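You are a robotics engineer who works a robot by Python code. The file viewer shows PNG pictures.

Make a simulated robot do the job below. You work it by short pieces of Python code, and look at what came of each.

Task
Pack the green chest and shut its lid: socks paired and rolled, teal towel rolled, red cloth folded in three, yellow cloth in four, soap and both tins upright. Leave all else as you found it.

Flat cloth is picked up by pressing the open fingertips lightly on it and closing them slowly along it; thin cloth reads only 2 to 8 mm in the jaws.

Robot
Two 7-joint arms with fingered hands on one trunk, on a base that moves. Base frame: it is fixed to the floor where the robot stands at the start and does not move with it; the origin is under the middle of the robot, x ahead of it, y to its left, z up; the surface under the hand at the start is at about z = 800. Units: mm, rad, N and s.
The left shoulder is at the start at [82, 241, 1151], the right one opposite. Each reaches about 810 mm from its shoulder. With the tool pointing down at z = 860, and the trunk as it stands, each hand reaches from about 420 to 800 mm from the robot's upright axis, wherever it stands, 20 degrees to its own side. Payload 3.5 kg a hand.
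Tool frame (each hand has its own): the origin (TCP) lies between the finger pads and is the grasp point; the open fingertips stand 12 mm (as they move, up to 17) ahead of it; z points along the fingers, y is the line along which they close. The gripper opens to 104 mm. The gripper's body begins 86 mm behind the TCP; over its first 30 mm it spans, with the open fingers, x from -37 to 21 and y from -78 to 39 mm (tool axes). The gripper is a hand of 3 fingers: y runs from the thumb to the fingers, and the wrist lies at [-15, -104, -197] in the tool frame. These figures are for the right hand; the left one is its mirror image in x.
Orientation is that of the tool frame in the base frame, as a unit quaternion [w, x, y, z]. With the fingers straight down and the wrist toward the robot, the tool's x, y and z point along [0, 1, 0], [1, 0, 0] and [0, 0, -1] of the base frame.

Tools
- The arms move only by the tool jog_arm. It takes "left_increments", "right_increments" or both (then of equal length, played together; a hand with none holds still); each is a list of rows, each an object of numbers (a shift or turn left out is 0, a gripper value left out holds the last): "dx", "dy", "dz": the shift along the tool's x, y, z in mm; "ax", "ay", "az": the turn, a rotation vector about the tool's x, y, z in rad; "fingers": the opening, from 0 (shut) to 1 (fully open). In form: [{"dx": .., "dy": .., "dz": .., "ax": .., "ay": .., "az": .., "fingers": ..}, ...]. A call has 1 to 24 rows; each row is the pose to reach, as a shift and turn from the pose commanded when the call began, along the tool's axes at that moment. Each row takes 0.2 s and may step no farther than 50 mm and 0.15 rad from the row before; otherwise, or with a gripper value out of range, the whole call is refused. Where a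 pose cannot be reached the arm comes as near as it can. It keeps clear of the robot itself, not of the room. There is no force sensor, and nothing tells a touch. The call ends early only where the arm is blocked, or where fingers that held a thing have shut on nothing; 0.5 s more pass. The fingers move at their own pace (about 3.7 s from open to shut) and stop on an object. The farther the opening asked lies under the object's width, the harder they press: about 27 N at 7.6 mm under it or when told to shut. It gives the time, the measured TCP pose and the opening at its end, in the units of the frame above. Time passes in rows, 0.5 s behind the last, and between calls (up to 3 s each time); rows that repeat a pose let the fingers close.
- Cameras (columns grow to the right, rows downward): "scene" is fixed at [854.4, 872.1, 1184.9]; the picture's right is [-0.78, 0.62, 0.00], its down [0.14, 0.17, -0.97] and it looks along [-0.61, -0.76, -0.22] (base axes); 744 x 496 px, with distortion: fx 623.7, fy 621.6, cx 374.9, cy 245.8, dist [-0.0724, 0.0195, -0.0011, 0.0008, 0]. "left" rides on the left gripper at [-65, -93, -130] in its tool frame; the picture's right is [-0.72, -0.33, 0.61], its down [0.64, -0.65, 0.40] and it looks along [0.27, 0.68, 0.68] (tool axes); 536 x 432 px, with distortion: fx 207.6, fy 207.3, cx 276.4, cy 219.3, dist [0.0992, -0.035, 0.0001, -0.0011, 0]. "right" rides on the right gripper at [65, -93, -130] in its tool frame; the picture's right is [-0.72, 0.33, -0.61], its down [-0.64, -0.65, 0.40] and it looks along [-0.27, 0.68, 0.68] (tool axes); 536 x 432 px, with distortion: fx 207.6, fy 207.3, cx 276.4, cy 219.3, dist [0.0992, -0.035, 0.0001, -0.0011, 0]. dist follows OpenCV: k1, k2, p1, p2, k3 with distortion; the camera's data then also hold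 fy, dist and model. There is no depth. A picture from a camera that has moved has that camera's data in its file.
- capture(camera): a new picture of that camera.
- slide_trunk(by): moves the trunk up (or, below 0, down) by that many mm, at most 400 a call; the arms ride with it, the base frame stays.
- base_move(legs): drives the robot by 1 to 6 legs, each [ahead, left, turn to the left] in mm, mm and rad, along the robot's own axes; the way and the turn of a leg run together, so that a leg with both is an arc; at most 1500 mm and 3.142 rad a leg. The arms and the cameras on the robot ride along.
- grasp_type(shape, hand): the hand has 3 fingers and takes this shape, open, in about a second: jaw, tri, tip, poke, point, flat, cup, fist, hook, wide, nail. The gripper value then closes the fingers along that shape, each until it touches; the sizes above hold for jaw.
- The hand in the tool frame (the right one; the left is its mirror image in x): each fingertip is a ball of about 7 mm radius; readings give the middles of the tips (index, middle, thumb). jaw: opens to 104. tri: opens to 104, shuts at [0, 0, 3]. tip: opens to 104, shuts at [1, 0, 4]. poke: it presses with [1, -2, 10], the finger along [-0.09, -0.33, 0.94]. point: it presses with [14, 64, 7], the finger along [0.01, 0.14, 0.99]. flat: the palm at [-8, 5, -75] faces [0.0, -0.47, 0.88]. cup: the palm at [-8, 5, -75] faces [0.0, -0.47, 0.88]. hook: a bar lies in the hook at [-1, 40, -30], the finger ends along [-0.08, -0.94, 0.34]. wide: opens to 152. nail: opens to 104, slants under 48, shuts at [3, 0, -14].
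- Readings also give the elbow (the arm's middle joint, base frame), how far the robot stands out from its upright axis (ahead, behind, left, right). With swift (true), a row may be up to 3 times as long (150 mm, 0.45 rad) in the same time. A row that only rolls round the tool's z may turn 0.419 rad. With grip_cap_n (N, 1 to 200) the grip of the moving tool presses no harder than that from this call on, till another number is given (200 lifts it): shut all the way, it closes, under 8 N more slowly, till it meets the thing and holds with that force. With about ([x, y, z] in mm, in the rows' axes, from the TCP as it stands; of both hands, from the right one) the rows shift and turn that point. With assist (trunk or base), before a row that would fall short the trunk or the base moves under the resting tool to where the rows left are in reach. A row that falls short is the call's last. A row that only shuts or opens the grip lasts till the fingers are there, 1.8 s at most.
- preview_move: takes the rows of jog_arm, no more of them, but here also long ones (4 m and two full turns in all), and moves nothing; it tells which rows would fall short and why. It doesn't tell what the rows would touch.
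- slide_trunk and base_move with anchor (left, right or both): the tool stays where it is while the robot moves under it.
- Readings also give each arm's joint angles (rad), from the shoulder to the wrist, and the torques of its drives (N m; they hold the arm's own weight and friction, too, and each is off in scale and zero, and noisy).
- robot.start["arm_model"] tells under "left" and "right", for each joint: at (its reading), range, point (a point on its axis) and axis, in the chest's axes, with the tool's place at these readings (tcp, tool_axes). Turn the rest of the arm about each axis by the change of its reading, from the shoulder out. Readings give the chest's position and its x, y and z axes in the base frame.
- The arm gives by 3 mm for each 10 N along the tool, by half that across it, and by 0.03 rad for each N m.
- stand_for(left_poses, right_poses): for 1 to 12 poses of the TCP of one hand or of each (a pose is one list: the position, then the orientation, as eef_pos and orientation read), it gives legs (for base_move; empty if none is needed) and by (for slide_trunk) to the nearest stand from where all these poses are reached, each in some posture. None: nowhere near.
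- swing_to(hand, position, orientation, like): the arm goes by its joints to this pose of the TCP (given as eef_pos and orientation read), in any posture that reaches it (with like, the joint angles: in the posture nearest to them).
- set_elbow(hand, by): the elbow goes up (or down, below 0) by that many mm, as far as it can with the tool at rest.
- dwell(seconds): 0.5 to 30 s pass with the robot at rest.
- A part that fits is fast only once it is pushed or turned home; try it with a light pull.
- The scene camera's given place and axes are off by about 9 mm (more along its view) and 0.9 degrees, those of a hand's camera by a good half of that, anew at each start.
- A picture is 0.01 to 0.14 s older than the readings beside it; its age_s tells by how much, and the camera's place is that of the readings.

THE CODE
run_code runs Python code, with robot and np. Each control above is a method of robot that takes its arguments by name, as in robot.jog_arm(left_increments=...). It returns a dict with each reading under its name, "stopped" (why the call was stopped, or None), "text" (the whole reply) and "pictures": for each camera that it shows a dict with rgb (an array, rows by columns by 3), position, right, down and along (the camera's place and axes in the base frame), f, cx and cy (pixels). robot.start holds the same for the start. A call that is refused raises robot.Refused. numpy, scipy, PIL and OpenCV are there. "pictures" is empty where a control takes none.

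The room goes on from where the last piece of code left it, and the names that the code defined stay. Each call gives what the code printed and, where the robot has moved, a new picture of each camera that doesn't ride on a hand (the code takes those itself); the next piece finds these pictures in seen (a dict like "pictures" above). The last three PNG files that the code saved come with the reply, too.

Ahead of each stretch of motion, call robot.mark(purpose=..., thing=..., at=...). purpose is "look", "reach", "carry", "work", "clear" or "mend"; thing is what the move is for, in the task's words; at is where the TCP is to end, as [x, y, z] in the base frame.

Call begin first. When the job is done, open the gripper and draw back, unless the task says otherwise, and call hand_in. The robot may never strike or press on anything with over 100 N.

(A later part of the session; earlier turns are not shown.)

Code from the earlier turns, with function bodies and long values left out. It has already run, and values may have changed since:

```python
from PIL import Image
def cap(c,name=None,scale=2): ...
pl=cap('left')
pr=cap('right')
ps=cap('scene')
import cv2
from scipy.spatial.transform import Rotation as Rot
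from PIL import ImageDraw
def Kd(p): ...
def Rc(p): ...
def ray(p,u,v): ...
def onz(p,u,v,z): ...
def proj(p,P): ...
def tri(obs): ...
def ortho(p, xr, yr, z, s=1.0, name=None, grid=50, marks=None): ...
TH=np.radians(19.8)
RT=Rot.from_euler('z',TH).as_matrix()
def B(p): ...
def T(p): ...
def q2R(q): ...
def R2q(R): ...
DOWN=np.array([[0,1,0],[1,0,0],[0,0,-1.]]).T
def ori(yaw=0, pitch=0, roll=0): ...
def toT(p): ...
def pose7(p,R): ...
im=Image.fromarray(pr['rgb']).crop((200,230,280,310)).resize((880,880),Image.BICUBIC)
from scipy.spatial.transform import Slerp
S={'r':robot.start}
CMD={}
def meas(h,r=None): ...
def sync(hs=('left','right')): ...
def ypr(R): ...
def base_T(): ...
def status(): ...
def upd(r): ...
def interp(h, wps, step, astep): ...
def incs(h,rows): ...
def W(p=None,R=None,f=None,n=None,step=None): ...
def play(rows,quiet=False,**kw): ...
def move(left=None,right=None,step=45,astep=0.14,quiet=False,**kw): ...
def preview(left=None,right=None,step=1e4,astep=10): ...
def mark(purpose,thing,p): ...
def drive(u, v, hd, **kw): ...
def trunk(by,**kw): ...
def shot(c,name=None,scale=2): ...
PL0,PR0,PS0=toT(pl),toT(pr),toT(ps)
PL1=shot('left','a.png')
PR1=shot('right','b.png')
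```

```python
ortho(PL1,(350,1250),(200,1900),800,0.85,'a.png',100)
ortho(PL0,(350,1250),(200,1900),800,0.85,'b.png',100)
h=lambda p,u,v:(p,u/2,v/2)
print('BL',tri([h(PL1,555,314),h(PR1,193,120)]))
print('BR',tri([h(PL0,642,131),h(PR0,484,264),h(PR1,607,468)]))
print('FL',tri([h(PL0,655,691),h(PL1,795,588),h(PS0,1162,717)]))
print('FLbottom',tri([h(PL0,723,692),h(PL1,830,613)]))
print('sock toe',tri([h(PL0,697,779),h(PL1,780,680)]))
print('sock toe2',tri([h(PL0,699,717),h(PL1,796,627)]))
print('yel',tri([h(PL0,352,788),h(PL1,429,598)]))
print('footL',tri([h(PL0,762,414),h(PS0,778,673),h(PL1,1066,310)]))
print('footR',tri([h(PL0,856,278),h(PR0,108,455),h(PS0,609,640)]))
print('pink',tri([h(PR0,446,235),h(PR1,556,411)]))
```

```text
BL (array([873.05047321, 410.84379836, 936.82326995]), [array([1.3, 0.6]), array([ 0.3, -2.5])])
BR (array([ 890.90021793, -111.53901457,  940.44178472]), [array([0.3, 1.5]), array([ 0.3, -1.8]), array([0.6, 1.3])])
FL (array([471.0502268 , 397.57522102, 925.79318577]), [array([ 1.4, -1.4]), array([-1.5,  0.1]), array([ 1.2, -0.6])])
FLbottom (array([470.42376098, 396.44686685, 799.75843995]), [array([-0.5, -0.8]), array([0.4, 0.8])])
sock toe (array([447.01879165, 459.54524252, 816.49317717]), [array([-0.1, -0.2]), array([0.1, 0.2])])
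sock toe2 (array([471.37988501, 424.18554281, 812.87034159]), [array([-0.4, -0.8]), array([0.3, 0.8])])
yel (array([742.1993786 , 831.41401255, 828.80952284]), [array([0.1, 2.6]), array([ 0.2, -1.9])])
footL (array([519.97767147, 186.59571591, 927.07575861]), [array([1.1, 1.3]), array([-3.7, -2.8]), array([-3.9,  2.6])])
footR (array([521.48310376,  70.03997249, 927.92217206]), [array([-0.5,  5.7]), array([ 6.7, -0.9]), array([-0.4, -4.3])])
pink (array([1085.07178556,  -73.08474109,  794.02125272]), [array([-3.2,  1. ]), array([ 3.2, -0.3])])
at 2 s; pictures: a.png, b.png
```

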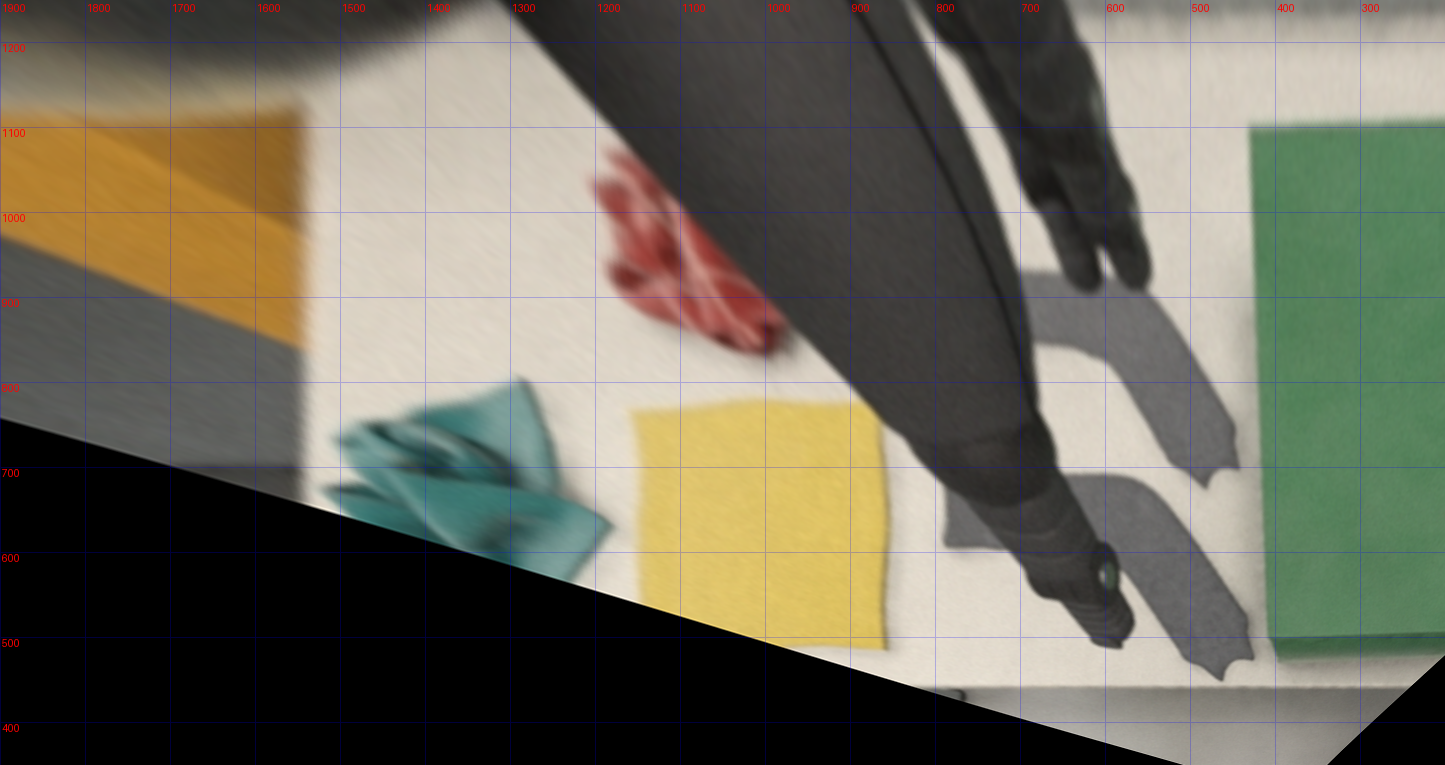

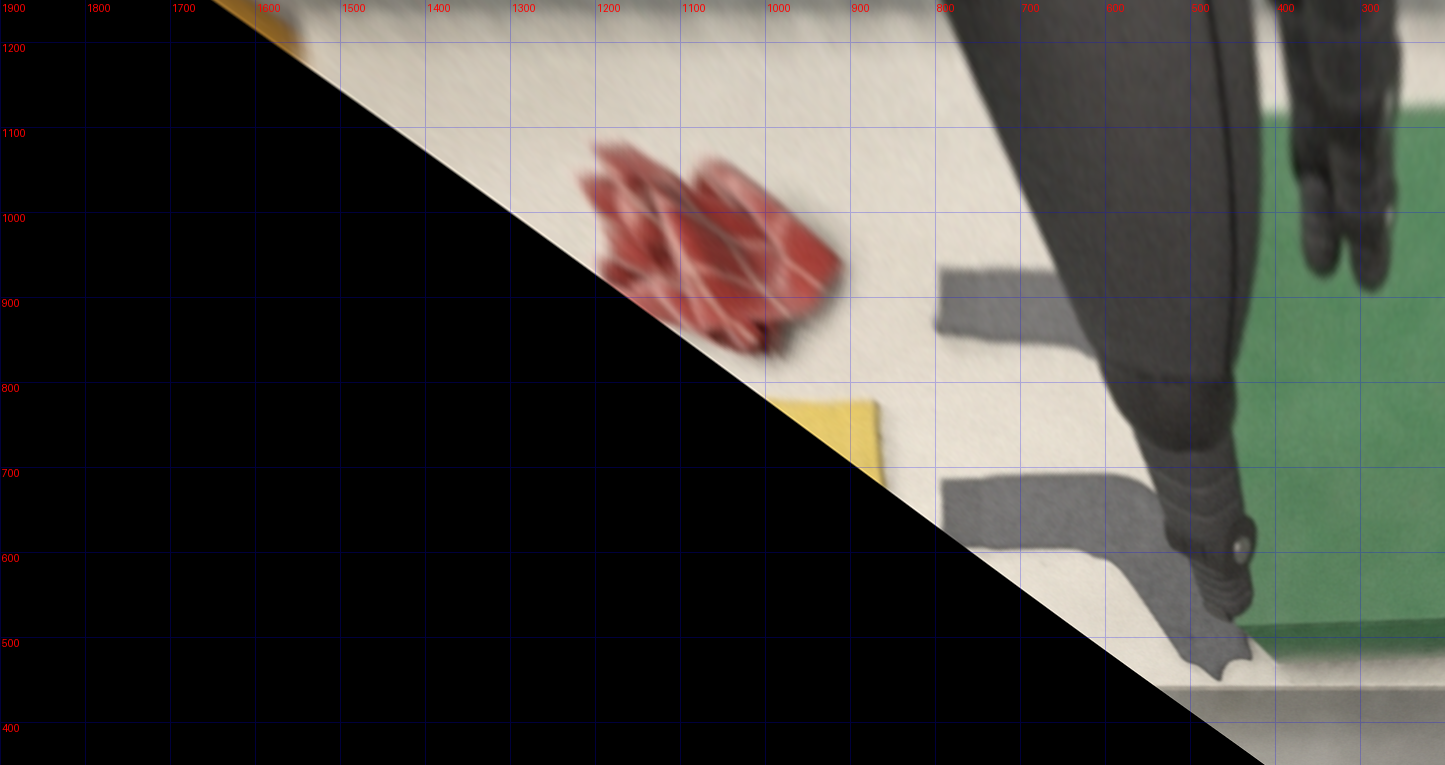

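```python
from scipy.optimize import least_squares
AM=robot.start['arm_model']
def fk(h,q):
    m=AM[h];R=np.eye(3);t=np.zeros(3);pts=[]
    for i in range(7):
        pts.append(R@np.array(m['point'][i])+t)
        a=np.array(m['axis'][i]);a=a/np.linalg.norm(a);p=np.array(m['point'][i])
        Ri=Rot.from_rotvec(a*(q[i]-m['at'][i])).as_matrix()
        t=R@(p-Ri@p)+t;R=R@Ri
    return R@np.array(m['tcp'])+t,R@np.array(m['tool_axes']).T,np.array(pts)
def chestT(r=None):
    r=r or S['r'];return T(r['chest position']),RT.T@np.array(r['chest axes']).T
def chest_at(u,v,hd,z=1154.3,tilt=9.94,off=62.2):
    Rz=Rot.from_euler('z',hd,degrees=True).as_matrix()
    return np.array([u,v,z])+Rz@[off,0,0],Rz@Rot.from_euler('y',tilt,degrees=True).as_matrix()
def ik(h,p,R,ch=None,q0=None,wq=0.5):
    c,C=ch or chestT();pc=C.T@(np.array(p)-c);Rc_=C.T@R
    q0=np.array(q0 if q0 is not None else S['r'][h+'_joint angles']);rg=np.array(AM[h]['range'])
    q0=np.clip(q0,rg[:,0]+.03,rg[:,1]-.03)
    def f(q):
        a,b,_=fk(h,q);return np.r_[a-pc,200*Rot.from_matrix(Rc_.T@b).as_rotvec(),wq*(q-q0)]
    s=least_squares(f,q0,bounds=(rg[:,0]+.02,rg[:,1]-.02),max_nfev=60)
    pts=fk(h,s.x)[2]@C.T+c
    return s.x,np.linalg.norm(s.fun[:6]),pts
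for hh in('left','right'):
    c,C=chestT();a,b,pts=fk(hh,S['r'][hh+'_joint angles']);print(C@a+c,meas(hh)[0]);print((pts@C.T+c).round())
print(np.linalg.norm(pts[3]-pts[1]),np.linalg.norm(pts[5]-pts[3]),np.linalg.norm(pts[6]-pts[5]))
for st in [(150,-20,0,1154),(230,-20,0,1154),(230,-20,0,1054),(230,-20,30,1054),(230,60,30,1054),(200,60,45,1054)]:
  for pit in(10,25,40):
    q,e,pts=ik('right',[1040,-75,830],ori(0,pit),chest_at(*st));print(st,pit,round(e,1),q.round(2),pts[3].round(),pts[5].round())
preview(right=[W([850,-75,1050],ori(0,0)),W([900,-75,1020],ori(0,10)),W([1000,-75,950],ori(0,25)),W([1040,-75,830],ori(0,25))]);
```

```text
[ 488.82493022  437.46247794 1118.15257029] [ 488.79959655  437.80790812 1118.2       ]
[[ 236.  153. 1151.]
 [ 236.  220. 1151.]
 [ 217.  308. 1136.]
 [ 194.  519. 1122.]
 [ 259.  516. 1189.]
 [ 385.  453. 1315.]
 [ 418.  453. 1271.]]
[ 621.40697544   45.90275274 1146.67079801] [ 621.64144642   45.72999122 1146.7       ]
[[ 235. -194. 1151.]
 [ 235. -261. 1151.]
 [ 315. -264. 1194.]
 [ 499. -244. 1299.]
 [ 522. -156. 1322.]
 [ 517.   32. 1344.]
 [ 550.   31. 1300.]]
302.95715843869556 279.83906434713816 54.970719478646124
(150, -20, 0, 1154) 10 107.3 [ 1.48 -0.14 -1.66  0.2  -2.29  0.37 -2.25] [ 516. -191. 1071.] [ 778. -127.  997.]
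(150, -20, 0, 1154) 25 90.6 [ 1.45 -0.15 -1.85  0.2  -2.73  0.28 -1.66] [ 511. -189. 1058.] [ 769. -123.  972.]
(150, -20, 0, 1154) 40 84.5 [ 1.45 -0.19 -2.55  0.19 -2.84  0.33 -0.88] [ 505. -186. 1044.] [ 759. -119.  947.]
(230, -20, 0, 1154) 10 41.1 [ 1.47 -0.17 -1.49  0.2  -2.32  0.51 -2.38] [ 594. -181. 1073.] [ 854. -107. 1000.]
(230, -20, 0, 1154) 25 20.8 [ 1.44 -0.19 -1.87  0.2  -2.58  0.37 -1.8 ] [ 587. -177. 1054.] [ 841. -100.  965.]
(230, -20, 0, 1154) 40 14.2 [ 1.4  -0.24 -2.55  0.19 -2.84  0.42 -0.9 ] [ 576. -174. 1030.] [822. -96. 921.]
(230, -20, 0, 1054) 10 26.5 [ 1.65 -0.18 -1.62  0.2  -2.01  0.66 -2.52] [ 602. -178. 1023.] [ 870. -101.  997.]
(230, -20, 0, 1054) 25 0.0 [ 1.63 -0.17 -1.89  0.29 -2.2   0.52 -2.11] [ 602. -184. 1009.] [862. -90. 965.]
(230, -20, 0, 1054) 40 0.0 [ 1.7  -0.05 -2.25  0.69 -2.84  0.63 -1.13] [ 611. -223. 1020.] [833. -90. 914.]
(230, -20, 30, 1054) 10 0.0 [ 1.81  0.94 -1.84  1.32 -2.25  0.95 -1.93] [ 708. -284. 1057.] [ 903.  -90. 1006.]
(230, -20, 30, 1054) 25 0.0 [ 1.81  1.   -1.95  1.52 -2.71  0.95 -1.51] [ 702. -302. 1052.] [862. -90. 965.]
(230, -20, 30, 1054) 40 21.8 [ 2.09  0.77 -2.55  1.56 -2.84  1.05 -0.96] [ 713. -249. 1106.] [842. -70. 934.]
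(230, 60, 30, 1054) 10 0.0 [ 1.82  1.13 -1.83  1.38 -2.22  0.87 -2.05] [ 684. -258. 1055.] [ 903.  -90. 1006.]
(230, 60, 30, 1054) 25 0.0 [ 1.75  1.22 -1.86  1.58 -2.74  0.84 -1.62] [ 671. -279. 1043.] [862. -90. 965.]
(230, 60, 30, 1054) 40 37.2 [ 2.18  1.01 -2.55  1.6  -2.84  0.9  -1.15] [ 689. -239. 1102.] [854. -67. 954.]
(200, 60, 45, 1054) 10 0.0 [ 1.86  1.53 -1.84  1.41 -2.2   0.83 -2.18] [ 668. -237. 1047.] [ 903.  -90. 1006.]
(200, 60, 45, 1054) 25 0.0 [ 1.81  1.62 -1.91  1.61 -2.73  0.75 -1.69] [ 651. -257. 1042.] [862. -90. 965.]
(200, 60, 45, 1054) 40 38.0 [ 2.74  1.95 -2.55  1.68 -2.84  0.67 -2.05] [ 607. -278.  956.] [ 841. -125.  952.]
right hand would fall short: row 3, 4 (row 3: the arm is stretched; short by 57.0 mm and 0.122 rad; the last pose is in reach with the trunk moved by -200.0 mm; with assist the robot looks for a place from which the rows are in reach)
right fingertips at the last pose, as now bent (base frame): [[1052.0, 306.0, 852.0], [1059.0, 290.0, 852.0], [954.0, 264.0, 803.0]]
at 2 s; pictures: scene
```

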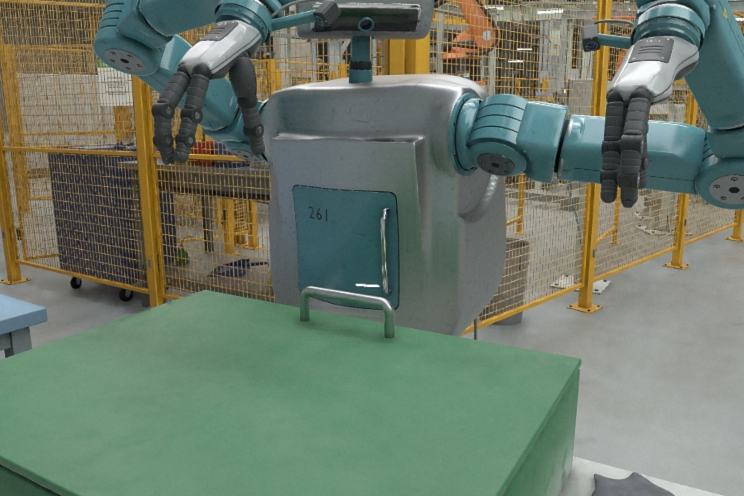

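```python
PS1=toT(seen['scene'])
def inbase(p,b):
    Rz=Rot.from_euler('z',b[2],degrees=True).as_matrix();q=dict(p)
    q['position']=Rz.T@(p['position']-[b[0],b[1],0])
    for k in('right','down','along'):q[k]=Rz.T@p[k]
    return q
a=inbase(PS0,[-1,0,-19.6]);b=inbase(PS1,base_T())
for u1,u2 in [((696,350),(293,186)),((832,366),(396,193)),((836,572),(398,308)),((806,480),(384,255))]:
    print(tri([(a,u1[0]/2,u1[1]/2),(b,*u2)]))
mark('reach','soap',[860,-140,1060])
move(right=[W([860,-140,1060],ori(0,0))])
PR2=shot('right','a.png')
```

```text
(array([ 148.57907097, -101.35178685, 1051.75259673]), [array([ 0. , -0.5]), array([-0. ,  0.5])])
(array([ 152.6734938 ,   97.27285857, 1055.55511276]), [array([ 0. , -0.3]), array([-0. ,  0.4])])
(array([144.5473387 ,  97.67531504, 873.91551389]), [array([ 0.1, -0.6]), array([-0.1,  0.6])])
(array([172.46525311,  88.72605549, 961.24408914]), [array([ 0.2, -1.9]), array([-0.1,  2.2])])
t 3.6 stopped None base [152.5 -20.8  -0.2] chest [ 216.  -20. 1154.] trunk [-248.0, 506.0]
  left [ 488.6  437.9 1118.5] [-0.1  0.1 -0.1] w 103.7 err [-0.2  0.1  0.3] elb [ 193.  519. 1122.] q [-0.73  1.31  1.71  2.17  1.66 -1.7   0.34]
  right [ 859.9 -140.4 1060. ] [ 0.2 -0.2 -0.1] w 103.7 err [-0.1 -0.4 -0. ] elb [ 528. -310. 1212.] q [ 1.95  0.26 -1.58  0.95 -1.85  1.23 -2.4 ]
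at 4 s; pictures: scene, a.png
```

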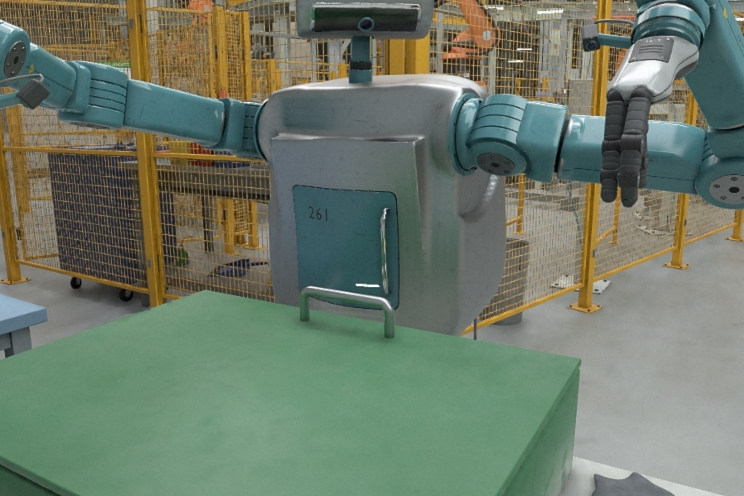

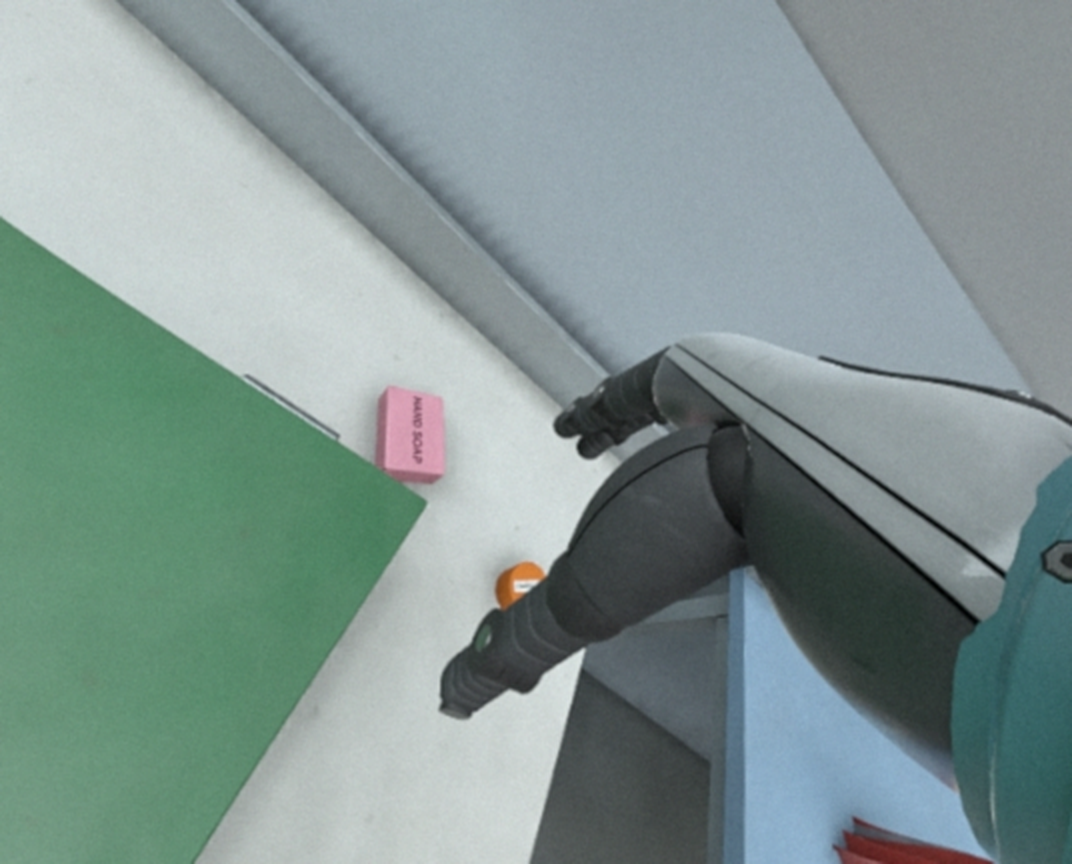

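```python
def crop(p,c,rad,name,size=900,pts=None):
    if len(c)==3: c=proj(p,c)
    x0,y0=int(round(c[0]-rad)),int(round(c[1]-rad));k=size/(2*rad)
    im=Image.fromarray(p['rgb']).crop((x0,y0,x0+2*rad,y0+2*rad)).resize((size,size),Image.BICUBIC)
    d=ImageDraw.Draw(im);st=10 if rad<=60 else 20
    for x in range((x0//st+1)*st,x0+2*rad,st): d.line([((x-x0+.5)*k,0),((x-x0+.5)*k,8)],fill='red');d.text(((x-x0+.5)*k-8,10),str(x),fill='red')
    for y in range((y0//st+1)*st,y0+2*rad,st): d.line([(0,(y-y0+.5)*k),(8,(y-y0+.5)*k)],fill='red');d.text((10,(y-y0+.5)*k-5),str(y),fill='red')
    for P in (pts if pts is not None else []):
        u,v=proj(p,P);a,b=(u-x0+.5)*k,(v-y0+.5)*k;d.ellipse([a-3,b-3,a+3,b+3],outline='lime')
    im.save(name)
    return lambda a,b:(x0+a/k-.5,y0+b/k-.5)
cs=crop(PR2,(205,217),40,'a.png')
ortho(PR2,(850,1250),(-400,150),830,2.2,'b.png',50)
print('BR',tri([h(PL0,642,131),h(PR0,484,264),h(PR1,607,468),h(PR2,427,501)]))
print(tri([h(PR2,393,386),h(PR0,440,231)]),tri([h(PR2,442,398),h(PR0,451,234)]))
```

```text
BR (array([ 898.53095991, -115.28751791,  935.69944249]), [array([-0.1,  2.3]), array([ 1.1, -1.5]), array([1. , 0.8]), array([-1.3,  1.1])])
(array([1001.11767192,  -52.09873168,  867.08939033]), [array([2.5, 5. ]), array([-2.1, -3.2])]) (array([1064.60273351,  -82.62364171,  826.32024081]), [array([0.2, 0.3]), array([-0.1, -0.2])])
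at 4 s; pictures: a.png, b.png
```

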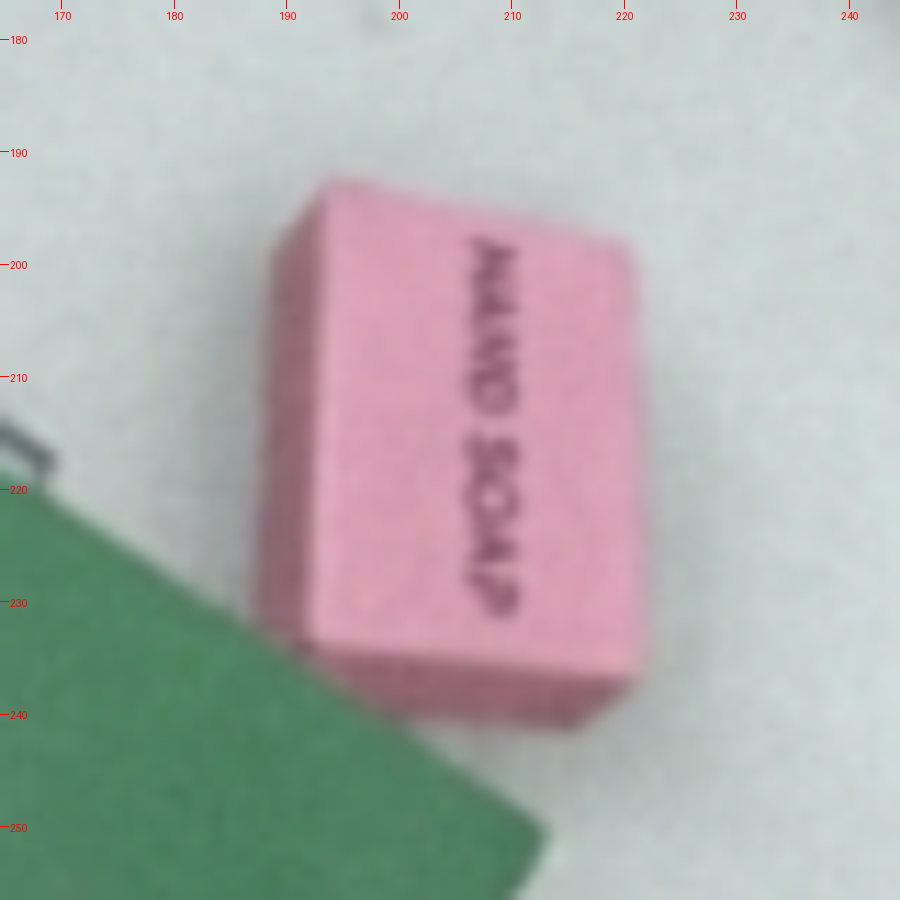

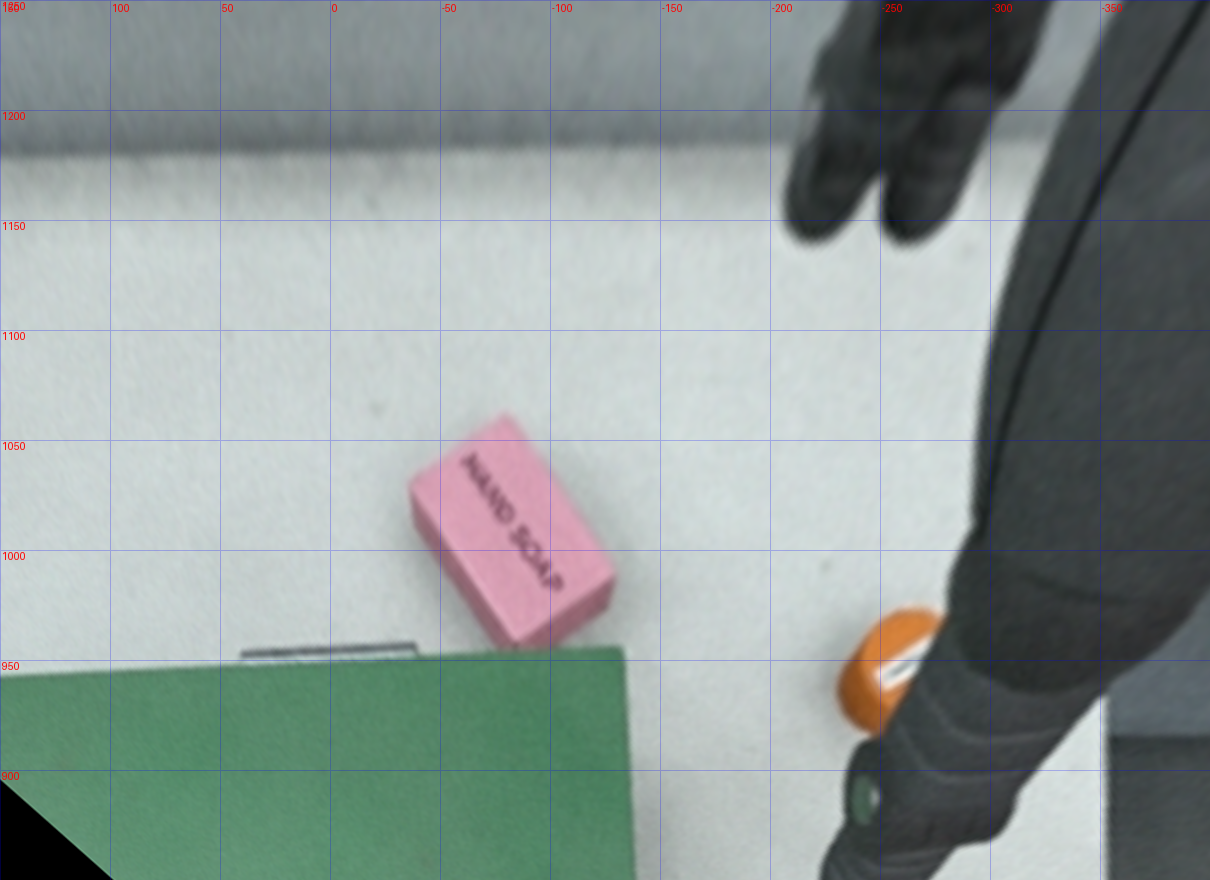

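```python
print('leg',onz(PR0,345/2,668/2,0),onz(PL0,1052/2,410/2,0),onz(PL1,525/2,855/2,0))
Rs=ori(-55.3,0)
print(robot.stand_for(right_poses=[pose7([1010,-83,815],Rs),pose7([1010,-83,980],Rs)])['text'])
for st in [(225,20,28,1154),(225,40,35,1154),(215,60,40,1154),(225,40,30,1104),(200,80,45,1154)]:
  for z in(815,980):
    q,e,pts=ik('right',[1010,-83,z],Rs,chest_at(*st));print(st,z,round(e,1),q.round(2),pts[3].round(),pts[5].round())
preview(right=[W([1010,-83,815],Rs)]);
```

```text
leg [ 480.82654281 -339.37266694    0.        ] [ 487.46077773 -337.08826544    0.        ] [ 499.38756629 1489.89235993    0.        ]
legs: [[75.0, 0.0, 0.0], [0.0, 0.0, 1.047]]
by: -100.0
(225, 20, 28, 1154) 815 0.0 [ 1.56  0.53 -1.78  0.69 -2.1   1.34 -1.35] [ 708. -141. 1095.] [ 938.   -6. 1012.]
(225, 20, 28, 1154) 980 0.0 [ 1.87  0.63 -1.76  0.88 -2.06  1.63 -1.46] [ 711. -170. 1179.] [ 938.   -6. 1177.]
(225, 40, 35, 1154) 815 0.0 [ 1.57  0.86 -1.79  1.   -2.13  1.37 -1.25] [ 725. -161. 1107.] [ 938.   -6. 1012.]
(225, 40, 35, 1154) 980 0.0 [ 1.9   0.95 -1.75  1.14 -2.1   1.68 -1.42] [ 723. -184. 1176.] [ 938.   -6. 1177.]
(215, 60, 40, 1154) 815 0.0 [ 1.57  1.05 -1.81  1.07 -2.12  1.32 -1.26] [ 722. -152. 1113.] [ 938.   -6. 1012.]
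(215, 60, 40, 1154) 980 0.0 [ 1.91  1.14 -1.73  1.2  -2.15  1.67 -1.46] [ 716. -176. 1171.] [ 938.   -6. 1177.]
(225, 40, 30, 1104) 815 0.0 [ 1.67  0.73 -1.78  0.94 -2.11  1.45 -1.33] [ 716. -163. 1076.] [ 938.   -6. 1012.]
(225, 40, 30, 1104) 980 0.0 [ 1.98  0.74 -1.75  0.96 -2.07  1.71 -1.52] [ 712. -169. 1151.] [ 938.   -6. 1177.]
(200, 80, 45, 1154) 815 0.0 [ 1.56  1.2  -1.83  1.06 -2.1   1.26 -1.31] [ 712. -132. 1119.] [ 938.   -6. 1012.]
(200, 80, 45, 1154) 980 0.0 [ 1.91  1.3  -1.7   1.2  -2.19  1.65 -1.54] [ 703. -158. 1165.] [ 938.   -6. 1177.]
right hand would fall short: row 1 (row 1: the arm is stretched; short by 210.0 mm and 0.698 rad; no clear posture reaches the last pose from here; it does with the base 200.0 mm ahead and 0.0 to the left and the trunk moved by -150.0; with assist the robot looks for a place from which the rows are in reach)
right fingertips at the last pose, as now bent (base frame): [[1029.0, 235.0, 812.0], [1020.0, 221.0, 811.0], [930.0, 298.0, 813.0]]
at 4 s; pictures: scene
```

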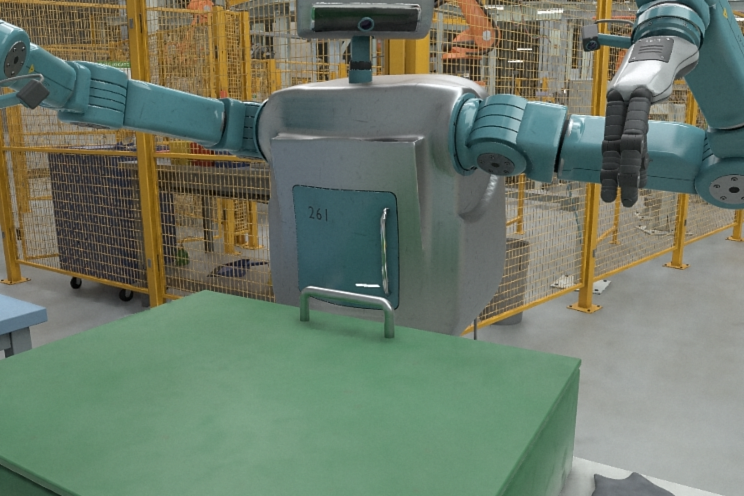

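```python
mark('reach','soap',[1010,-83,815])
drive(215,30,35,anchor='right')
move(right=[W([960,-100,1010],ori(-35,0),f=0.85),W([1010,-83,910],Rs)])
PR3=shot('right','a.png')
ortho(PR3,(900,1150),(-250,50),828,3.5,'b.png',25)
```

```text
t 9.3 stopped None base [218.4  34.6  35.3] chest [ 265.   67. 1154.] trunk [-248.0, 506.0]
  left [ 219.5  598.2 1118.5] [35.6  0.  -0.1] w 103.7 err [0. 0. 0.] elb [ -67.  492. 1122.] q [-0.73  1.31  1.71  2.17  1.66 -1.7   0.34]
  right [ 860.4 -133.7 1060.4] [0.6 0.1 0.1] w 103.7 err [0. 0. 0.] elb [ 602. -360. 1155.] q [ 2.07  1.65 -1.5   2.04 -1.95  1.57 -2.2 ]
t 11.4 stopped None base [218.5  34.5  35.3] chest [ 265.   67. 1155.] trunk [-248.0, 506.0]
  left [ 219.2  597.9 1118.7] [35.6  0.  -0.1] w 103.7 err [-0.3 -0.3  0.2] elb [ -68.  491. 1122.] q [-0.73  1.31  1.7   2.17  1.66 -1.7   0.34]
  right [1010.1  -83.1  910.5] [-55.2  -0.1   0.1] w 87.4 err [ 0.1 -0.1  0.5] elb [ 718. -176. 1140.] q [ 1.7   0.91 -1.66  1.05 -2.16  1.56 -1.38]
at 11 s; pictures: scene, a.png, b.png
```

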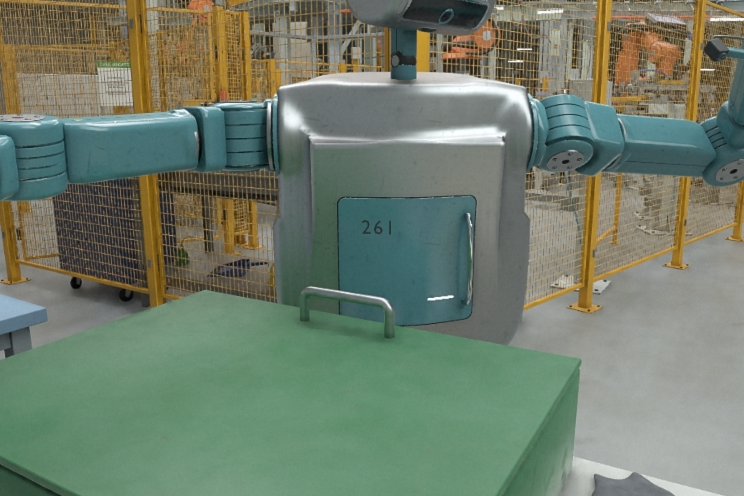

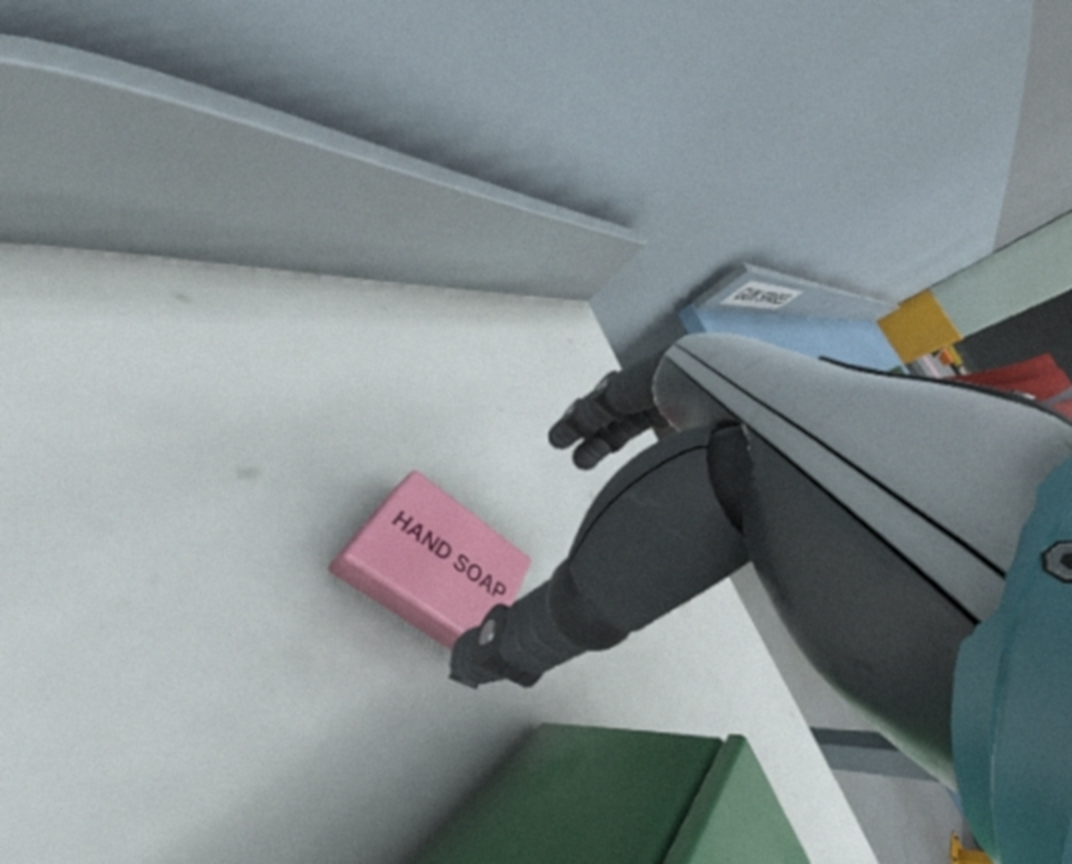

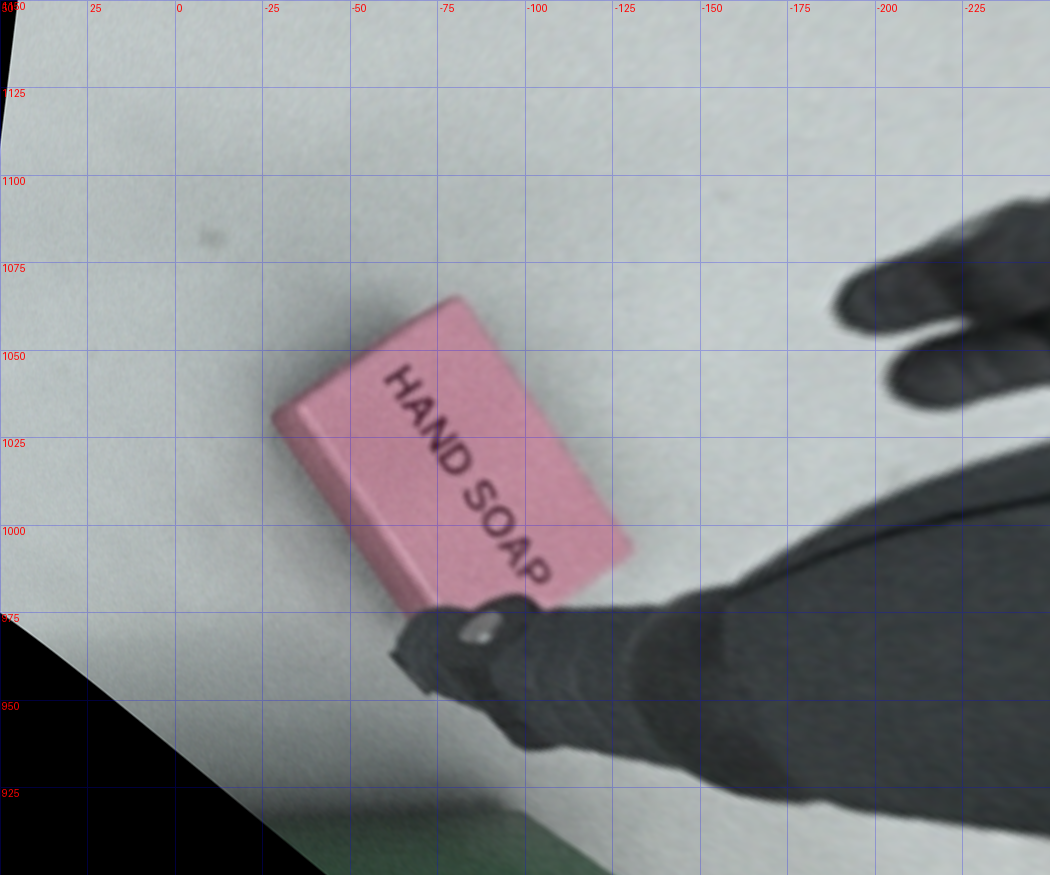

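```python
print(tri([(PR2,*cs(330,180)),h(PR3,345,552)]),tri([(PR2,*cs(632,243)),h(PR3,415,470)]),tri([(PR2,*cs(645,675)),h(PR3,532,560)]))
print('bottom',tri([(PR2,*cs(272,262)),h(PR3,329,569)]))
mark('reach','soap',[1012,-83,821])
move(right=[W([1012,-83,850],Rs),W([1012,-83,821],Rs,n=2),W(f=0.35,n=1)],grip_cap_n=15)
PR4=shot('right','a.png')
```

```text
(array([1034.84644157,  -35.84481354,  825.00901639]), [array([0.6, 0. ]), array([-0.8,  1. ])]) (array([1064.53691555,  -80.46065104,  828.95748826]), [array([ 0.2, -0. ]), array([-0.2,  0.4])]) (array([ 991.45413565, -130.59476277,  829.25837796]), [array([ 0.3, -0. ]), array([-0.2,  0.4])])
bottom (array([1033.05082206,  -36.03153647,  796.01637423]), [array([0.3, 0. ]), array([-0.5,  0.5])])
t 14.1 stopped None base [218.5  34.6  35.3] chest [ 265.   67. 1155.] trunk [-248.0, 506.0]
  left [ 219.7  598.4 1118.4] [35.6 -0.1 -0.1] w 103.7 err [ 0.2  0.2 -0.1] elb [ -68.  491. 1122.] q [-0.73  1.31  1.7   2.17  1.66 -1.7   0.34]
  right [1011.9  -82.9  821. ] [-55.1   0.1   0.1] w 51.5 err [-0.1  0.1 -0. ] elb [ 718. -155. 1100.] q [ 1.53  0.83 -1.68  0.91 -2.17  1.38 -1.31]
at 14 s; pictures: scene, a.png
```

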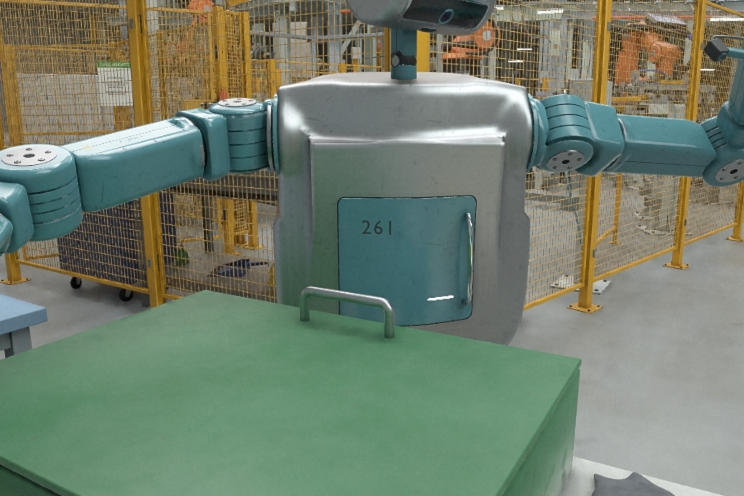

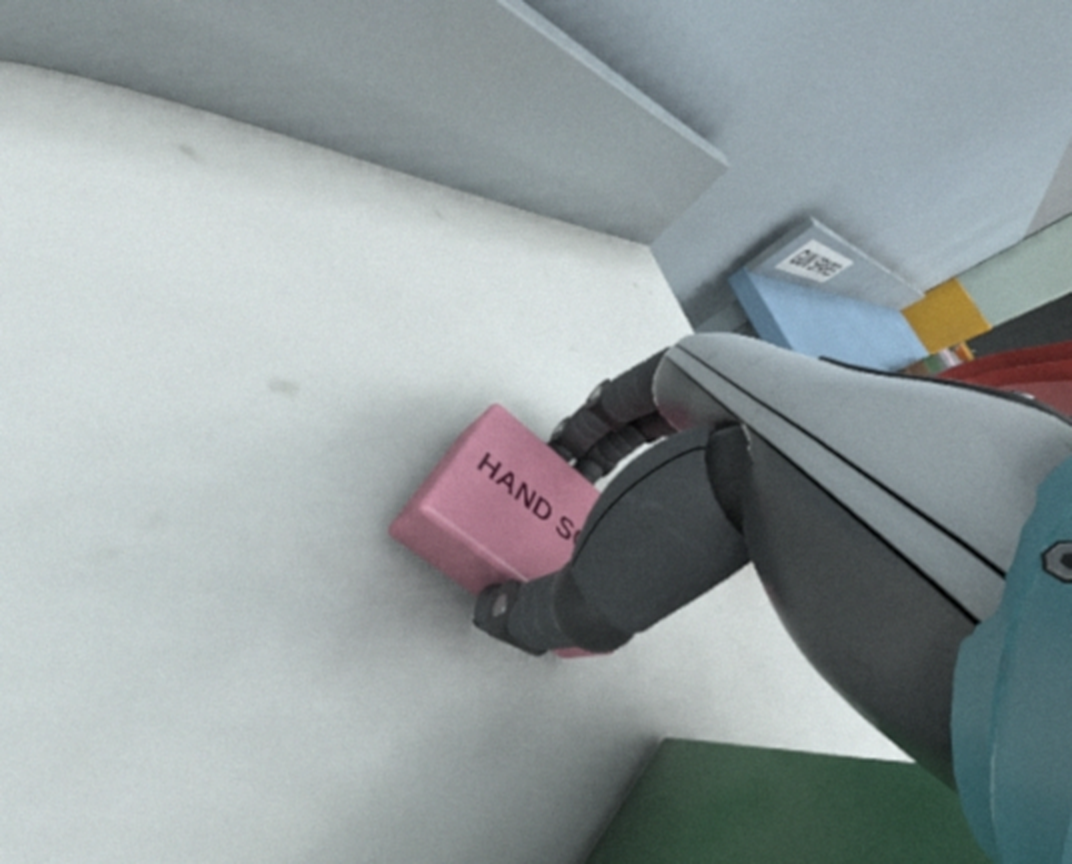

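```python
mark('carry','soap',[720,-230,1040])
move(right=[W([1012,-83,850],Rs,n=2),W([1010,-90,985],Rs),W([930,-140,1030],ori(-35,0)),W([720,-230,1040],ori(10,0))])
PR5=shot('right','a.png')
HG=np.array([895,128.,924])
def lidpose(phi,psi,yaw=2,roll=0,back=15,a=374,n=45):
    Rz=Rot.from_euler('z',2,degrees=True).as_matrix()
    Rl=Rz@Rot.from_euler('y',phi,degrees=True).as_matrix()
    bar=HG+Rl@np.array([-a,0,n]); R=ori(yaw,psi-phi,0)@Rot.from_euler('y',roll,degrees=True).as_matrix()
    return bar+R[:,2]*back,R
for phi,psi in[(0,10),(50,55),(95,80),(105,80)]:
    p,R=lidpose(phi,psi);print(phi,p.round(),(p+R@[15,-104,-197]).round(),robot.stand_for(left_poses=[pose7(p,R)])['text'])
print(robot.stand_for(left_poses=[pose7(*lidpose(a,b)) for a,b in[(0,10),(25,35),(50,55),(75,70),(100,80)]])['text'])
```

```text
t 17.6 stopped None base [218.5  34.6  35.3] chest [ 267.   68. 1152.] trunk [-248.0, 506.0]
  left [ 220.3  598.8 1118.2] [35.6 -0.1 -0.1] w 103.7 err [ 0.8  0.5 -0.3] elb [ -66.  492. 1120.] q [-0.72  1.31  1.71  2.17  1.66 -1.71  0.34]
  right [ 720.8 -229.5 1039.4] [ 9.8 -0.   0. ] w 51.1 err [ 0.8  0.5 -0.6] elb [ 440. -411. 1082.] q [ 2.18  2.26 -1.36  2.41 -1.7   1.59 -2.61]
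0 [524. 115. 954.] [ 387.  125. 1130.] legs: [[-75.0, 0.0, 0.0]]
by: 0.0
50 [ 691.  121. 1224.] [ 569.  132. 1412.] legs: [[0.0, -75.0, 0.0]]
by: 100.0
95 [ 968.  131. 1278.] [ 919.  144. 1495.] legs: [[75.0, -75.0, 0.0], [0.0, 0.0, -1.571]]
by: 100.0
105 [1029.  133. 1260.] [1017.  147. 1483.] legs: [[75.0, -75.0, 0.0], [0.0, 0.0, -1.571]]
by: 300.0
legs: [[-75.0, -150.0, 0.0], [0.0, 0.0, -1.571]]
by: 400.0
at 18 s; pictures: scene, a.png
```

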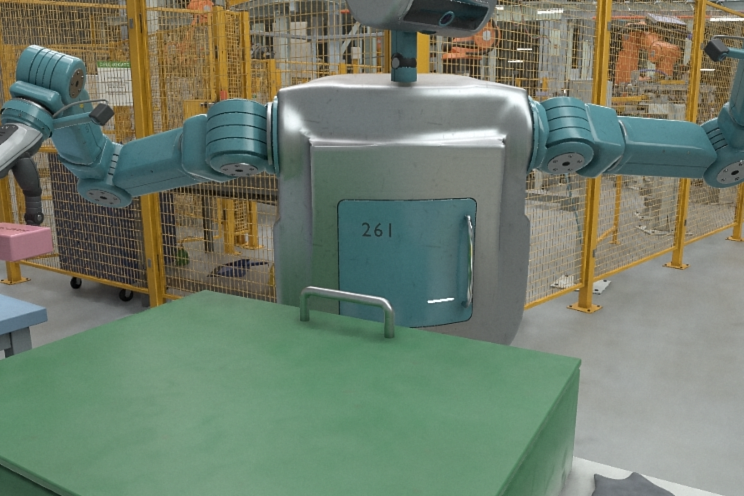

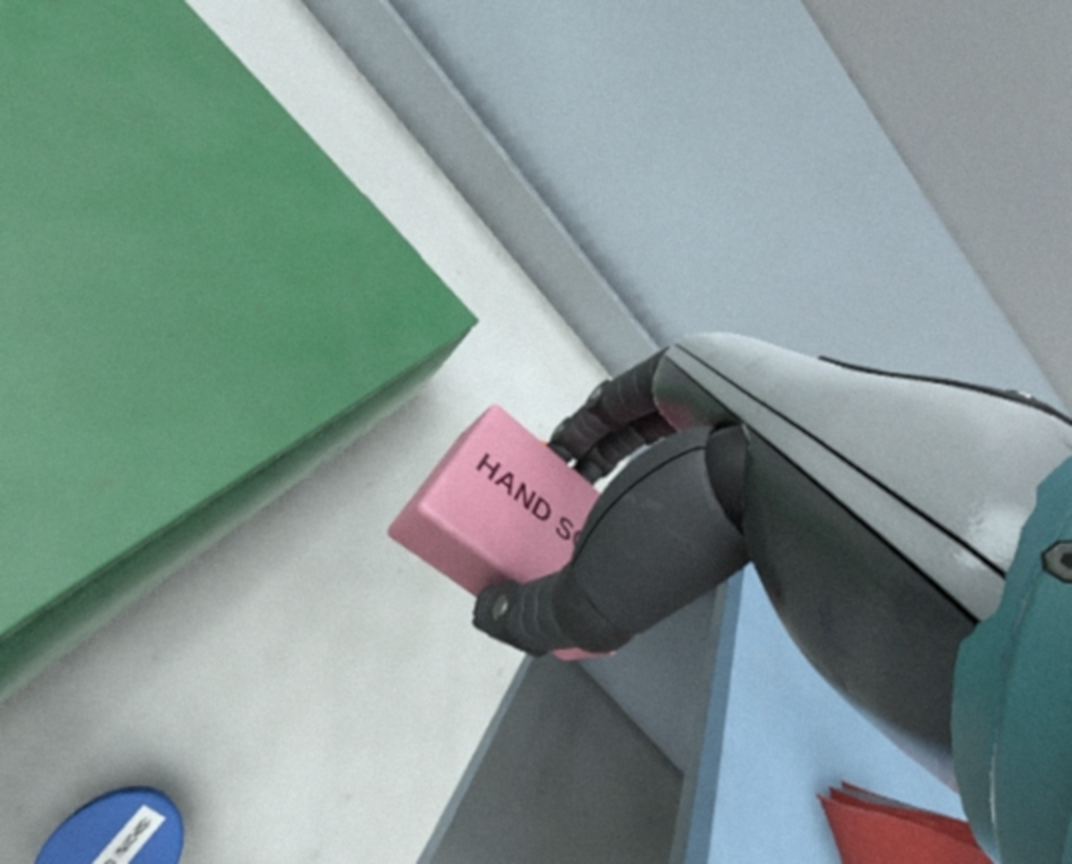

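```python
PL2=shot('left')
mark('reach','lid handle',[524,115,954])
trunk(250)
print(S['r']['chest axes'],S['r']['chest position'])
PL3=shot('left','a.png')
ortho(PL3,(350,1250),(200,1700),800,0.9,'b.png',100);
```

```text
t 21.2 stopped None base [218.5  34.6  35.3] chest [ 222.   36. 1405.] trunk [-498.0, 256.0]
  left [ 219.6  598.  1367.6] [35.6  0.1 -0.1] w 103.7 err [0. 0. 0.] elb [ -65.  496. 1366.] q [-0.06  1.38  0.86  2.07  1.5  -1.74  0.35]
  right [ 719.7 -229.5 1289.6] [10.1  0.1  0.2] w 51.1 err [0. 0. 0.] elb [ 401. -439. 1484.] q [ 1.19  2.25 -1.04  2.34 -1.66  1.03 -2.42]
[[0.567, 0.8234, -0.023], [-0.8236, 0.5671, 0.0001], [0.0132, 0.0189, 0.9997]] [196.6, 108.8, 1404.8]
at 21 s; pictures: scene, a.png, b.png
```

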